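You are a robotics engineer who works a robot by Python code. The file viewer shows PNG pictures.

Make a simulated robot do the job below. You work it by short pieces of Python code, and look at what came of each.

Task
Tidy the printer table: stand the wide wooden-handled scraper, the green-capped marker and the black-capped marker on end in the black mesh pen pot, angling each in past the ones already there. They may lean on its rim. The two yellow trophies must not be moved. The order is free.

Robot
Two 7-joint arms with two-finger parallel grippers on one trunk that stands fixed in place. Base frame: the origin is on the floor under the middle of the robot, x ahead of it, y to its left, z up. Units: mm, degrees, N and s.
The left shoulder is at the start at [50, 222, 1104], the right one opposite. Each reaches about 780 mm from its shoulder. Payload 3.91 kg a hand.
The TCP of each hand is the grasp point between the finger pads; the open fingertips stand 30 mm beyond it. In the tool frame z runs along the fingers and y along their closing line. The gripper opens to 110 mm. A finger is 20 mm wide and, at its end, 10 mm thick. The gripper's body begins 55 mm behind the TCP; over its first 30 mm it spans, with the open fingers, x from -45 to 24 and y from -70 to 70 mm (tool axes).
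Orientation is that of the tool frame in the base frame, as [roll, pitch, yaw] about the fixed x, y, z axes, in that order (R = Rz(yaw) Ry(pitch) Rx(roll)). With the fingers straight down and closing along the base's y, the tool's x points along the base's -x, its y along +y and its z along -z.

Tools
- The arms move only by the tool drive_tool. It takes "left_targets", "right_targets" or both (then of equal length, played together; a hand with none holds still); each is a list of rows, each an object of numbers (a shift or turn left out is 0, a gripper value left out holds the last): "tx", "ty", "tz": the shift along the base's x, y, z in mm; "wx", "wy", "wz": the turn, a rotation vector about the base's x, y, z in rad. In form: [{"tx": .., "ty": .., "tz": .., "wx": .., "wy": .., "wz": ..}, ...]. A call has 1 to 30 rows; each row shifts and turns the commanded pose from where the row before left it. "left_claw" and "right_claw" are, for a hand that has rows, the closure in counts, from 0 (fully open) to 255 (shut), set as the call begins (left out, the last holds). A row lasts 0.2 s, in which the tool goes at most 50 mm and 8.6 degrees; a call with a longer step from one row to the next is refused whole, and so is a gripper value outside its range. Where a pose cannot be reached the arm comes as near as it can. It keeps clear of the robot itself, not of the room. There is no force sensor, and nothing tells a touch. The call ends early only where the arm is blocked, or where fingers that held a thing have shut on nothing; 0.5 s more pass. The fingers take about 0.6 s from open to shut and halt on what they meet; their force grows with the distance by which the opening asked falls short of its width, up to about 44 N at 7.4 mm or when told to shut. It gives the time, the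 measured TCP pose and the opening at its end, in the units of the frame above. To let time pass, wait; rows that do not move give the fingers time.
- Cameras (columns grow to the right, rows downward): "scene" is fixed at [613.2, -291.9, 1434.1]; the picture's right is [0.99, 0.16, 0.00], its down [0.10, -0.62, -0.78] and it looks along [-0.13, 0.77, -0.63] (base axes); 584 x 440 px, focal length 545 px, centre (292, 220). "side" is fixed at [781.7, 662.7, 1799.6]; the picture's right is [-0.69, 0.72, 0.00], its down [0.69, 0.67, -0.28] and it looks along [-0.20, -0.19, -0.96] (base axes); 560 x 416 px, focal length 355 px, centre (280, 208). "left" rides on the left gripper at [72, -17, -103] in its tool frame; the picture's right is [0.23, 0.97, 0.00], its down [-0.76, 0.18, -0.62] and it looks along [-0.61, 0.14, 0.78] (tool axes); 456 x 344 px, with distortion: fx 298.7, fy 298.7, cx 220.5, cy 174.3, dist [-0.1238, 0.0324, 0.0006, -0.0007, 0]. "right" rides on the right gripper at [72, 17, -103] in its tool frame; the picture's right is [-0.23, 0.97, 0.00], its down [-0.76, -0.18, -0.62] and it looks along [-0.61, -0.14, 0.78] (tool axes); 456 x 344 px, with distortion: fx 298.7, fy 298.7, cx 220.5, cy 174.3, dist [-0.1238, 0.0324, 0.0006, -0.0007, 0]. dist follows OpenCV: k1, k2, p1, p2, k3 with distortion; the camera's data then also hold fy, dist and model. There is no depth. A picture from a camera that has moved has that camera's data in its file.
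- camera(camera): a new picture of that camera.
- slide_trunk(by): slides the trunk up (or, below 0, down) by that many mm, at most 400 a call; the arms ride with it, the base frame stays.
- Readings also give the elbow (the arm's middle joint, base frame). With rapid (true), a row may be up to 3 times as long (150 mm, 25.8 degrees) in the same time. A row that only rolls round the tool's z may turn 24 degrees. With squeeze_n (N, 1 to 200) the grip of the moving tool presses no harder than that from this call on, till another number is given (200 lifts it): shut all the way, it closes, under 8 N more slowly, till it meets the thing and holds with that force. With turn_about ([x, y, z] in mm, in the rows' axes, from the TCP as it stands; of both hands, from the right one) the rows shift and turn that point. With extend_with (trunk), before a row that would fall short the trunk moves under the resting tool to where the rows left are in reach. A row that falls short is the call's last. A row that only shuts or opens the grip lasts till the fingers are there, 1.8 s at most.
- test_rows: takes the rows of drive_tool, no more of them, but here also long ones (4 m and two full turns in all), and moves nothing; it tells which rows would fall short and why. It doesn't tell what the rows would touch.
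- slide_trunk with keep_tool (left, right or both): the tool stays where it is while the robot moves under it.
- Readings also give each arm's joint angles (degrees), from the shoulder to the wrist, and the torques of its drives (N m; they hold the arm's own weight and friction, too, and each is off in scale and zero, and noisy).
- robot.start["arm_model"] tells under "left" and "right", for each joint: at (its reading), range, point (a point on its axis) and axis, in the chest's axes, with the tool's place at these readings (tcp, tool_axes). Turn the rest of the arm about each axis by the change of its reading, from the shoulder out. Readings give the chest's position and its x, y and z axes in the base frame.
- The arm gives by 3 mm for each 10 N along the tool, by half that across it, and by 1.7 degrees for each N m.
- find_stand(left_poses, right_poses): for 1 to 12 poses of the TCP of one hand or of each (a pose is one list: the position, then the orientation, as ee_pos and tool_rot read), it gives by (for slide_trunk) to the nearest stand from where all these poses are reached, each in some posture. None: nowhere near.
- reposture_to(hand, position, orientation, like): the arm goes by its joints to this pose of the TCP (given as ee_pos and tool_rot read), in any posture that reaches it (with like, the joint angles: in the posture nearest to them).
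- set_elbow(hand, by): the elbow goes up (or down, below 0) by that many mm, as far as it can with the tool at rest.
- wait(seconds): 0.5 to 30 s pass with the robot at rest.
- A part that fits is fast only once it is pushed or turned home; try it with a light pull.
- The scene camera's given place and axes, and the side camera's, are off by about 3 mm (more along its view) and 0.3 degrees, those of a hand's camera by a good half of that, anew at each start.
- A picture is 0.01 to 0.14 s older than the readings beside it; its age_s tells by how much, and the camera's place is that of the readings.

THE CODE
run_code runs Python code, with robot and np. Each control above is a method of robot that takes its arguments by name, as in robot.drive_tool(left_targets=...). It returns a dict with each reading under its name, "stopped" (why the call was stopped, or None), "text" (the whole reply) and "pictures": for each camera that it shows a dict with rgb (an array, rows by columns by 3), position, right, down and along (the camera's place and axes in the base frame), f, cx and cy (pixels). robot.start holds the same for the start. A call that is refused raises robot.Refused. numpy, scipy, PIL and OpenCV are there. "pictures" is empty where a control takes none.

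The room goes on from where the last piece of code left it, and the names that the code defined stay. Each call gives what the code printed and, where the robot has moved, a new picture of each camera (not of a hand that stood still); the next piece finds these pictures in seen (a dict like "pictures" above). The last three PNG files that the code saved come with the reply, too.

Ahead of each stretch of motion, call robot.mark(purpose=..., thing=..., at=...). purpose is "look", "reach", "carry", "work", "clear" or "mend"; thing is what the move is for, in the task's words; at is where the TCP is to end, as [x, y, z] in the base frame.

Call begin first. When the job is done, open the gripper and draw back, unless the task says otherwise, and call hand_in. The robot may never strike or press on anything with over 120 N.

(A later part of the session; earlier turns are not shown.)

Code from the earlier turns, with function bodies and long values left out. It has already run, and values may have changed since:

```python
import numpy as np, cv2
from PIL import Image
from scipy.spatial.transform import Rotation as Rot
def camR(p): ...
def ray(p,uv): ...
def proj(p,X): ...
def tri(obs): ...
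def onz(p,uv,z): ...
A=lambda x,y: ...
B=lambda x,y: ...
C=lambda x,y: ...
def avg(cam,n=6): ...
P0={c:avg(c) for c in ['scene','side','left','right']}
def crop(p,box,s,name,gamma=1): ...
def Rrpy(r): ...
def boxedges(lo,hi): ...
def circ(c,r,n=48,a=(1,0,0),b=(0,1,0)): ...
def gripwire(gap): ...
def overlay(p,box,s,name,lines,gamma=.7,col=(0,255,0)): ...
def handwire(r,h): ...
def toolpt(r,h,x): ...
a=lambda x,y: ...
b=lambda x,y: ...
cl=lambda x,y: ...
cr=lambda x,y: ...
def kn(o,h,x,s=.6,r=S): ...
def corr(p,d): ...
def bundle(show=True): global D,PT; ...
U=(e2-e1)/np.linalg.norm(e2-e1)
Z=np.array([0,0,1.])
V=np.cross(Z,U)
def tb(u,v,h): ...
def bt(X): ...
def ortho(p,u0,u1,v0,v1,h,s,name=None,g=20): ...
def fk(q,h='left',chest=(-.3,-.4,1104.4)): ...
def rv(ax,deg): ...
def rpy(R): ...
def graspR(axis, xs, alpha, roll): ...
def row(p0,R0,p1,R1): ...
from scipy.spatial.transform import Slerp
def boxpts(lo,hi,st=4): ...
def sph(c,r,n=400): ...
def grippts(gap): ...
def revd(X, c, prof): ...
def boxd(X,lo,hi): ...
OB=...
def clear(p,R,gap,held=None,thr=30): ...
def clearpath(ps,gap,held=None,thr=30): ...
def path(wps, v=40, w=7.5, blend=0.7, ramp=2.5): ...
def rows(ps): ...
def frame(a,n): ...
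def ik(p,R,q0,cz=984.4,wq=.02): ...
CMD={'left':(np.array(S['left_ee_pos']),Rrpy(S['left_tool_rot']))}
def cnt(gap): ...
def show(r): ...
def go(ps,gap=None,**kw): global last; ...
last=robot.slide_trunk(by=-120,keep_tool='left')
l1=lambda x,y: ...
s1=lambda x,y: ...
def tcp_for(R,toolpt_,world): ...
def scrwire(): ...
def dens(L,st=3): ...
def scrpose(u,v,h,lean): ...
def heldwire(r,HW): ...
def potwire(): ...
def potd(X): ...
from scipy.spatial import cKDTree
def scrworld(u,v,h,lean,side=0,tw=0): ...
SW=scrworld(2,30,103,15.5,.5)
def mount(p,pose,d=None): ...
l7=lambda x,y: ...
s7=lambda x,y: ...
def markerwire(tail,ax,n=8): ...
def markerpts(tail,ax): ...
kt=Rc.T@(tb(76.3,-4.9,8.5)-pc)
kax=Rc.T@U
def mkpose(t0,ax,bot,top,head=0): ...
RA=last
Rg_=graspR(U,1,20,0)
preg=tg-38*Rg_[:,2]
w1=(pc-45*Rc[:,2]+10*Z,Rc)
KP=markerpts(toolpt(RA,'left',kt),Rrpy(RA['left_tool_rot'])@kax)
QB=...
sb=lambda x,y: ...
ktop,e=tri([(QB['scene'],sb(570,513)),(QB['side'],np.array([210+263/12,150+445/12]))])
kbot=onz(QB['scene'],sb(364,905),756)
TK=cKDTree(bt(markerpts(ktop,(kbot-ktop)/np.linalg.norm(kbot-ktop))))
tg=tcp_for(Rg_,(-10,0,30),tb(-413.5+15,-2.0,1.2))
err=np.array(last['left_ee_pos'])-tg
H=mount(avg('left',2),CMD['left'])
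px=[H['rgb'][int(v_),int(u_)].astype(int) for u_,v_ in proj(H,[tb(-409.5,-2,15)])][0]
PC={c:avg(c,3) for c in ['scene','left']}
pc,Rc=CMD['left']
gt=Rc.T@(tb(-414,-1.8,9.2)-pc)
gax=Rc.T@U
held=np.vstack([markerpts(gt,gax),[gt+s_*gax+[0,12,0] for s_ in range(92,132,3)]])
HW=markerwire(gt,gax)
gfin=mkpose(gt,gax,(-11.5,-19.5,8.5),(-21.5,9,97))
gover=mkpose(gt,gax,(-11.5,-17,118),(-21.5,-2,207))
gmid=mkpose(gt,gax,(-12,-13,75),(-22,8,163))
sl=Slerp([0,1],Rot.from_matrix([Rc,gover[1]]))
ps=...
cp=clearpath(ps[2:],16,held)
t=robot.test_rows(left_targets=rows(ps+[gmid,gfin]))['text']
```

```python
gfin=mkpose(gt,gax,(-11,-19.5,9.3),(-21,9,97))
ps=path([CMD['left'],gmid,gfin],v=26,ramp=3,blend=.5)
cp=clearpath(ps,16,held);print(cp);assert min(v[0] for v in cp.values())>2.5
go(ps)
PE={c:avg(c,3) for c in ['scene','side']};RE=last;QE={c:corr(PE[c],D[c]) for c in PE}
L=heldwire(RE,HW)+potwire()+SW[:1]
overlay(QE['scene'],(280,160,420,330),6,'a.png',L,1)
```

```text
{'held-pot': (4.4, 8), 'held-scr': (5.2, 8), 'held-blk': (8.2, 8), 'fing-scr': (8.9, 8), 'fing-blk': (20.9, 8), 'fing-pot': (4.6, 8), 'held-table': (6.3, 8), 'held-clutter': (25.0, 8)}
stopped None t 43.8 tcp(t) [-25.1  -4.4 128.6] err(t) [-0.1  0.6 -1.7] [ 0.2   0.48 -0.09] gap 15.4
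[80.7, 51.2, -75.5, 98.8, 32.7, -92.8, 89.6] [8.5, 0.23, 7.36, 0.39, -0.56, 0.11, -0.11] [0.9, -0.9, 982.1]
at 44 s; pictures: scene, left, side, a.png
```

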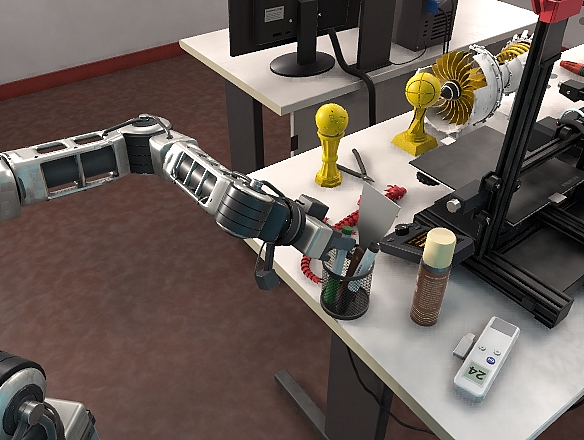

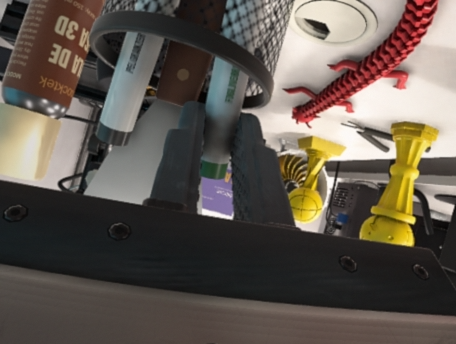

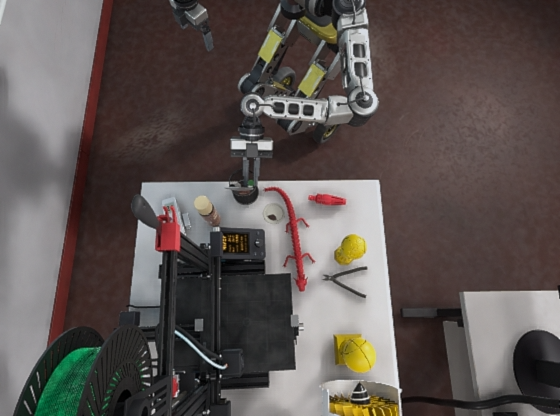

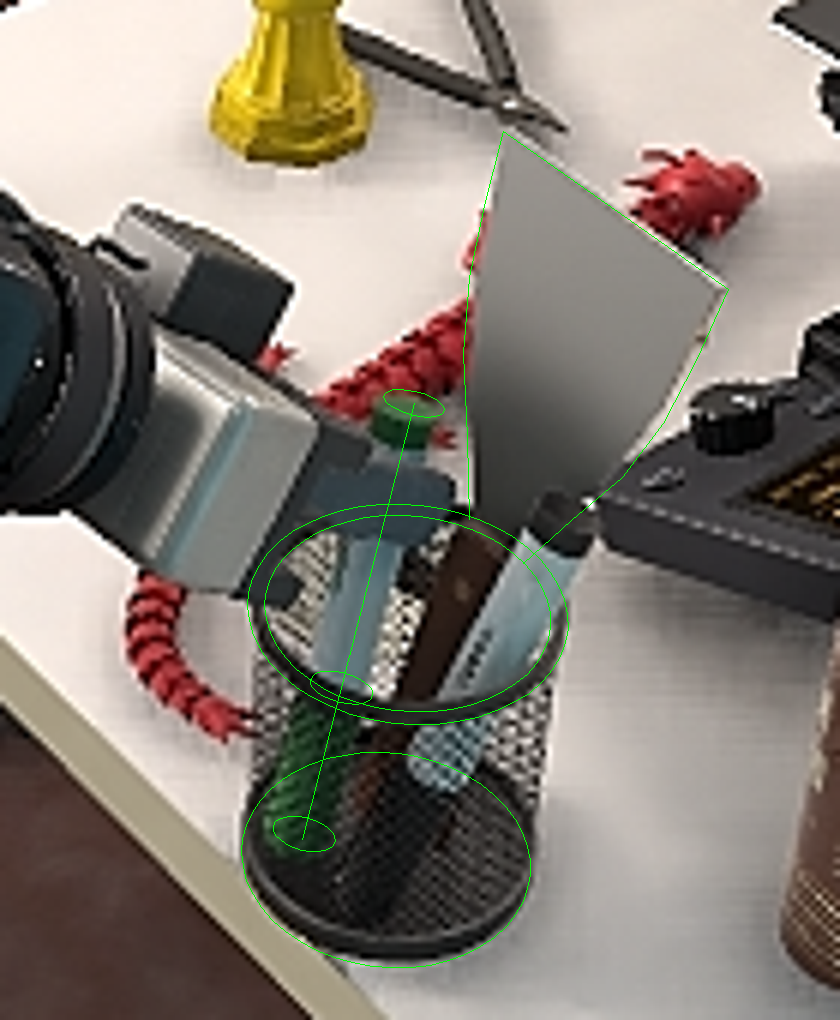

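```python
pc,Rc=CMD['left'];w1=(pc-55*Rc[:,2]+6*Z,Rc);w2=(w1[0]-45*V-65*U+25*Z,Rc)
print(robot.test_rows(left_targets=rows([CMD['left'],w1,w2]))['text'],clear(*w1,110))
robot.mark(purpose='clear',thing='green-capped marker',at=[float(x) for x in w2[0]])
go([CMD['left'],CMD['left']],30)
go(path([CMD['left'],w1],v=28,ramp=2))
go(path([CMD['left'],w2],v=42,ramp=2),110)
PF={c:avg(c,4) for c in ['scene','side']};QF={c:corr(PF[c],D[c]) for c in PF}
overlay(QF['scene'],(280,160,420,330),6,'a.png',[],1)
def pair(c,box,s,name):
    a_=crop(P0[c],box,s,name);b_=crop(PF[c],box,s,name);im=Image.new('RGB',(a_.width*2,a_.height));im.paste(a_,(0,0));im.paste(b_,(a_.width,0));im.save(name)
pair('side',(130,160,400,416),3,'b.png')
for n,c,(x0,y0,x1,y1) in [('trophy1','scene',(310,100,352,190)),('trophy2','scene',(390,70,445,158)),('trophy1','side',(330,236,370,268)),('trophy2','side',(332,330,380,376)),('nozzle','side',(304,192,350,210)),('can','scene',(408,225,460,328))]:
    g0,g1=[cv2.cvtColor(p[c]['rgb'],cv2.COLOR_RGB2GRAY).astype(np.float32) for p in (P0,PF)]
    m=cv2.matchTemplate(g1[y0-4:y1+4,x0-4:x1+4],g0[y0:y1,x0:x1],cv2.TM_CCOEFF_NORMED);print(n,c,np.array(np.unravel_index(m.argmax(),m.shape))-4,m.max().round(3))
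```

```text
every row is in reach {}
stopped None t 44.4 tcp(t) [-24.9  -4.5 128.6] err(t) [ 0.1  0.5 -1.7] [ 0.2   0.48 -0.09] gap 30.4
[80.7, 51.2, -75.5, 98.8, 32.8, -92.8, 89.6] [8.51, 0.79, 6.98, 0.37, -0.61, 0.03, -0.04] [0.9, -0.9, 982.1]
stopped None t 45.7 tcp(t) [-29.6 -49.3 169.2] err(t) [-0.7 -0.9 -0.7] [ 0.2   0.48 -0.09] gap 30.4
[84.0, 50.7, -72.6, 107.0, 35.9, -103.1, 90.8] [8.58, -0.25, 6.83, 0.14, -0.55, -0.06, -0.05] [0.9, -0.9, 982.1]
stopped None t 47.0 tcp(t) [-92.2 -93.6 193.3] err(t) [ 1.6 -0.2 -1.6] [ 0.21  0.41 -0.17] gap 109.9
[85.3, 60.9, -68.4, 124.3, 42.7, -111.1, 93.6] [6.71, -0.08, 6.1, -0.49, -0.57, -0.1, -0.05] [0.7, 1.0, 984.3]
trophy1 scene [0 0] 0.989
trophy2 scene [0 0] 1.0
trophy1 side [0 0] 0.76
trophy2 side [0 0] 1.0
nozzle side [0 0] 0.83
can scene [0 0] 0.939
at 47 s; pictures: scene, left, side, a.png, b.png
```

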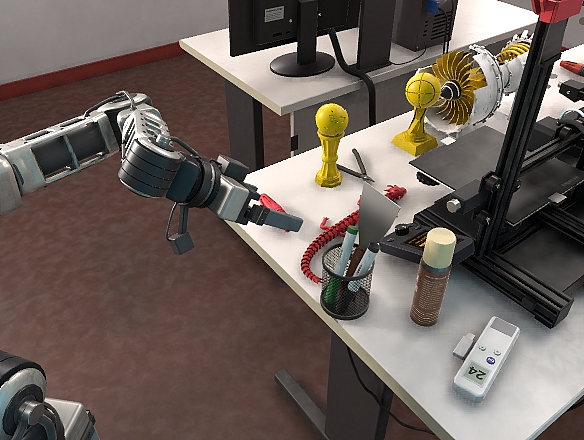

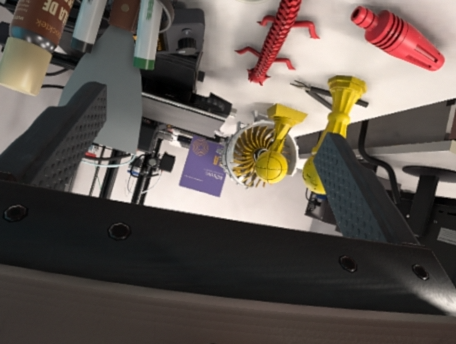

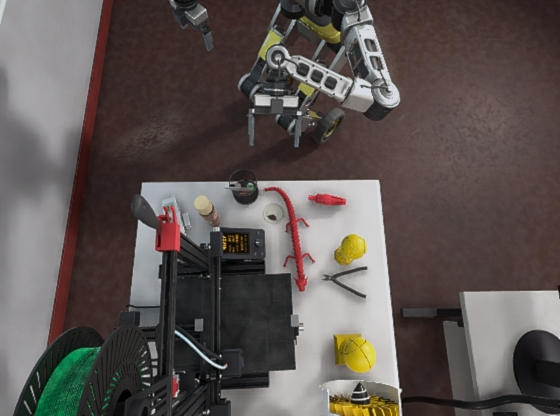

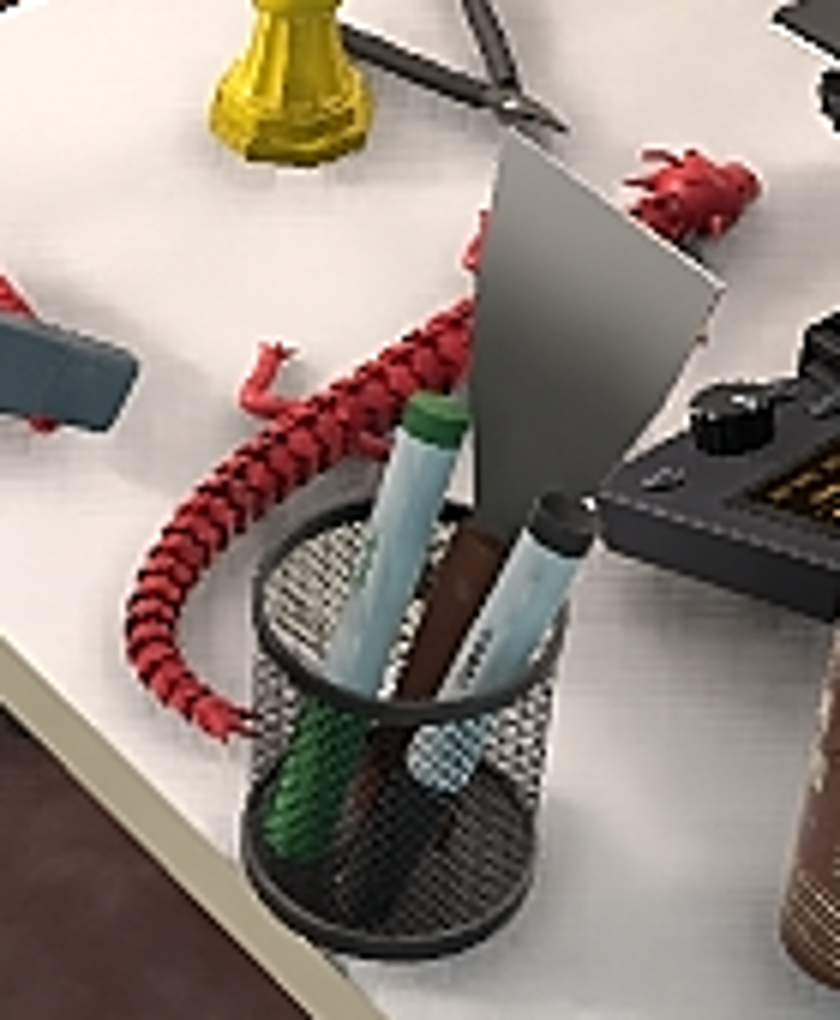

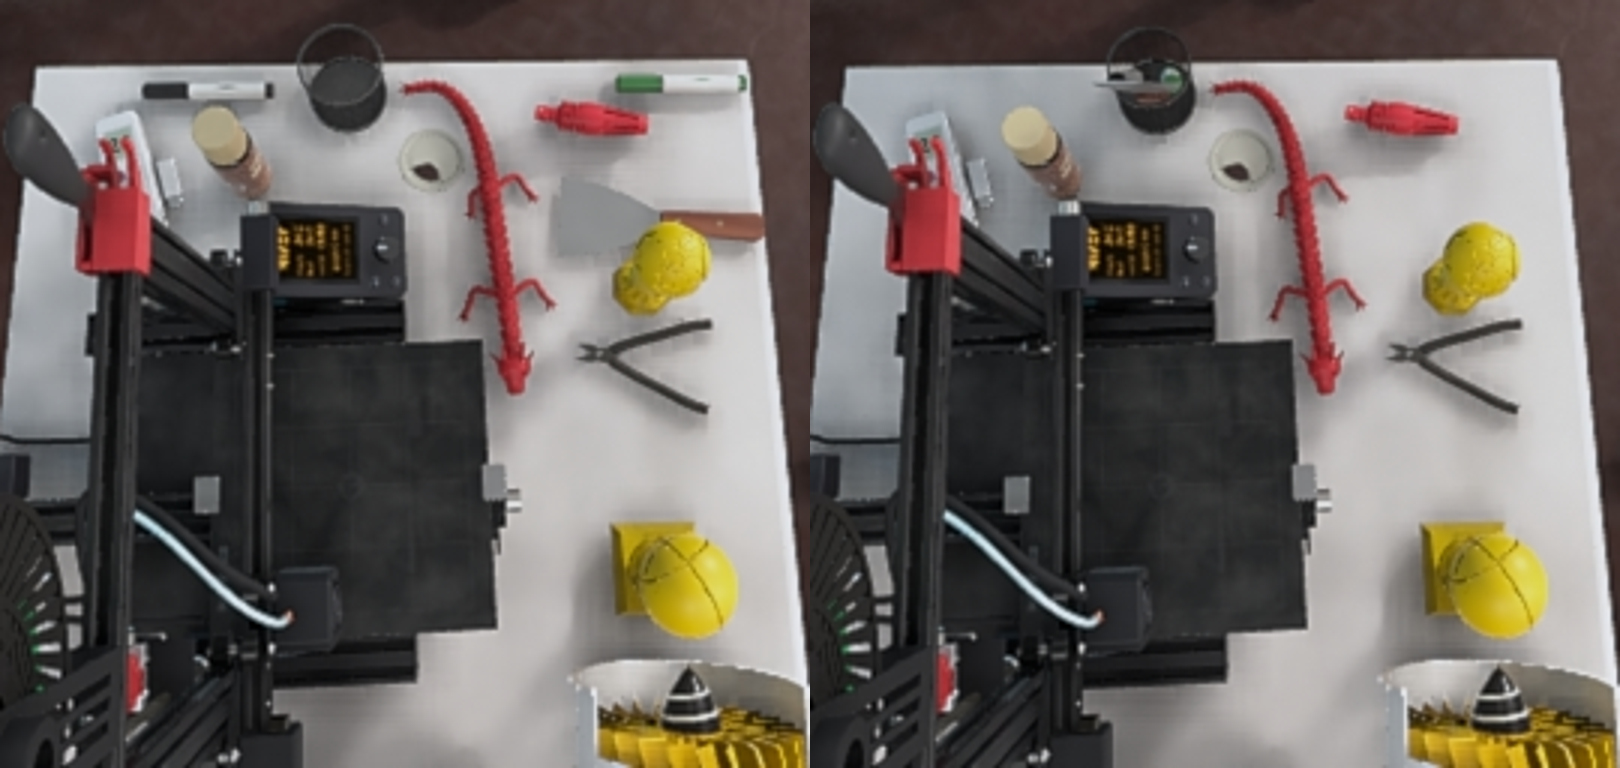

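Request:
hand_in()

```text
Handed in.
```

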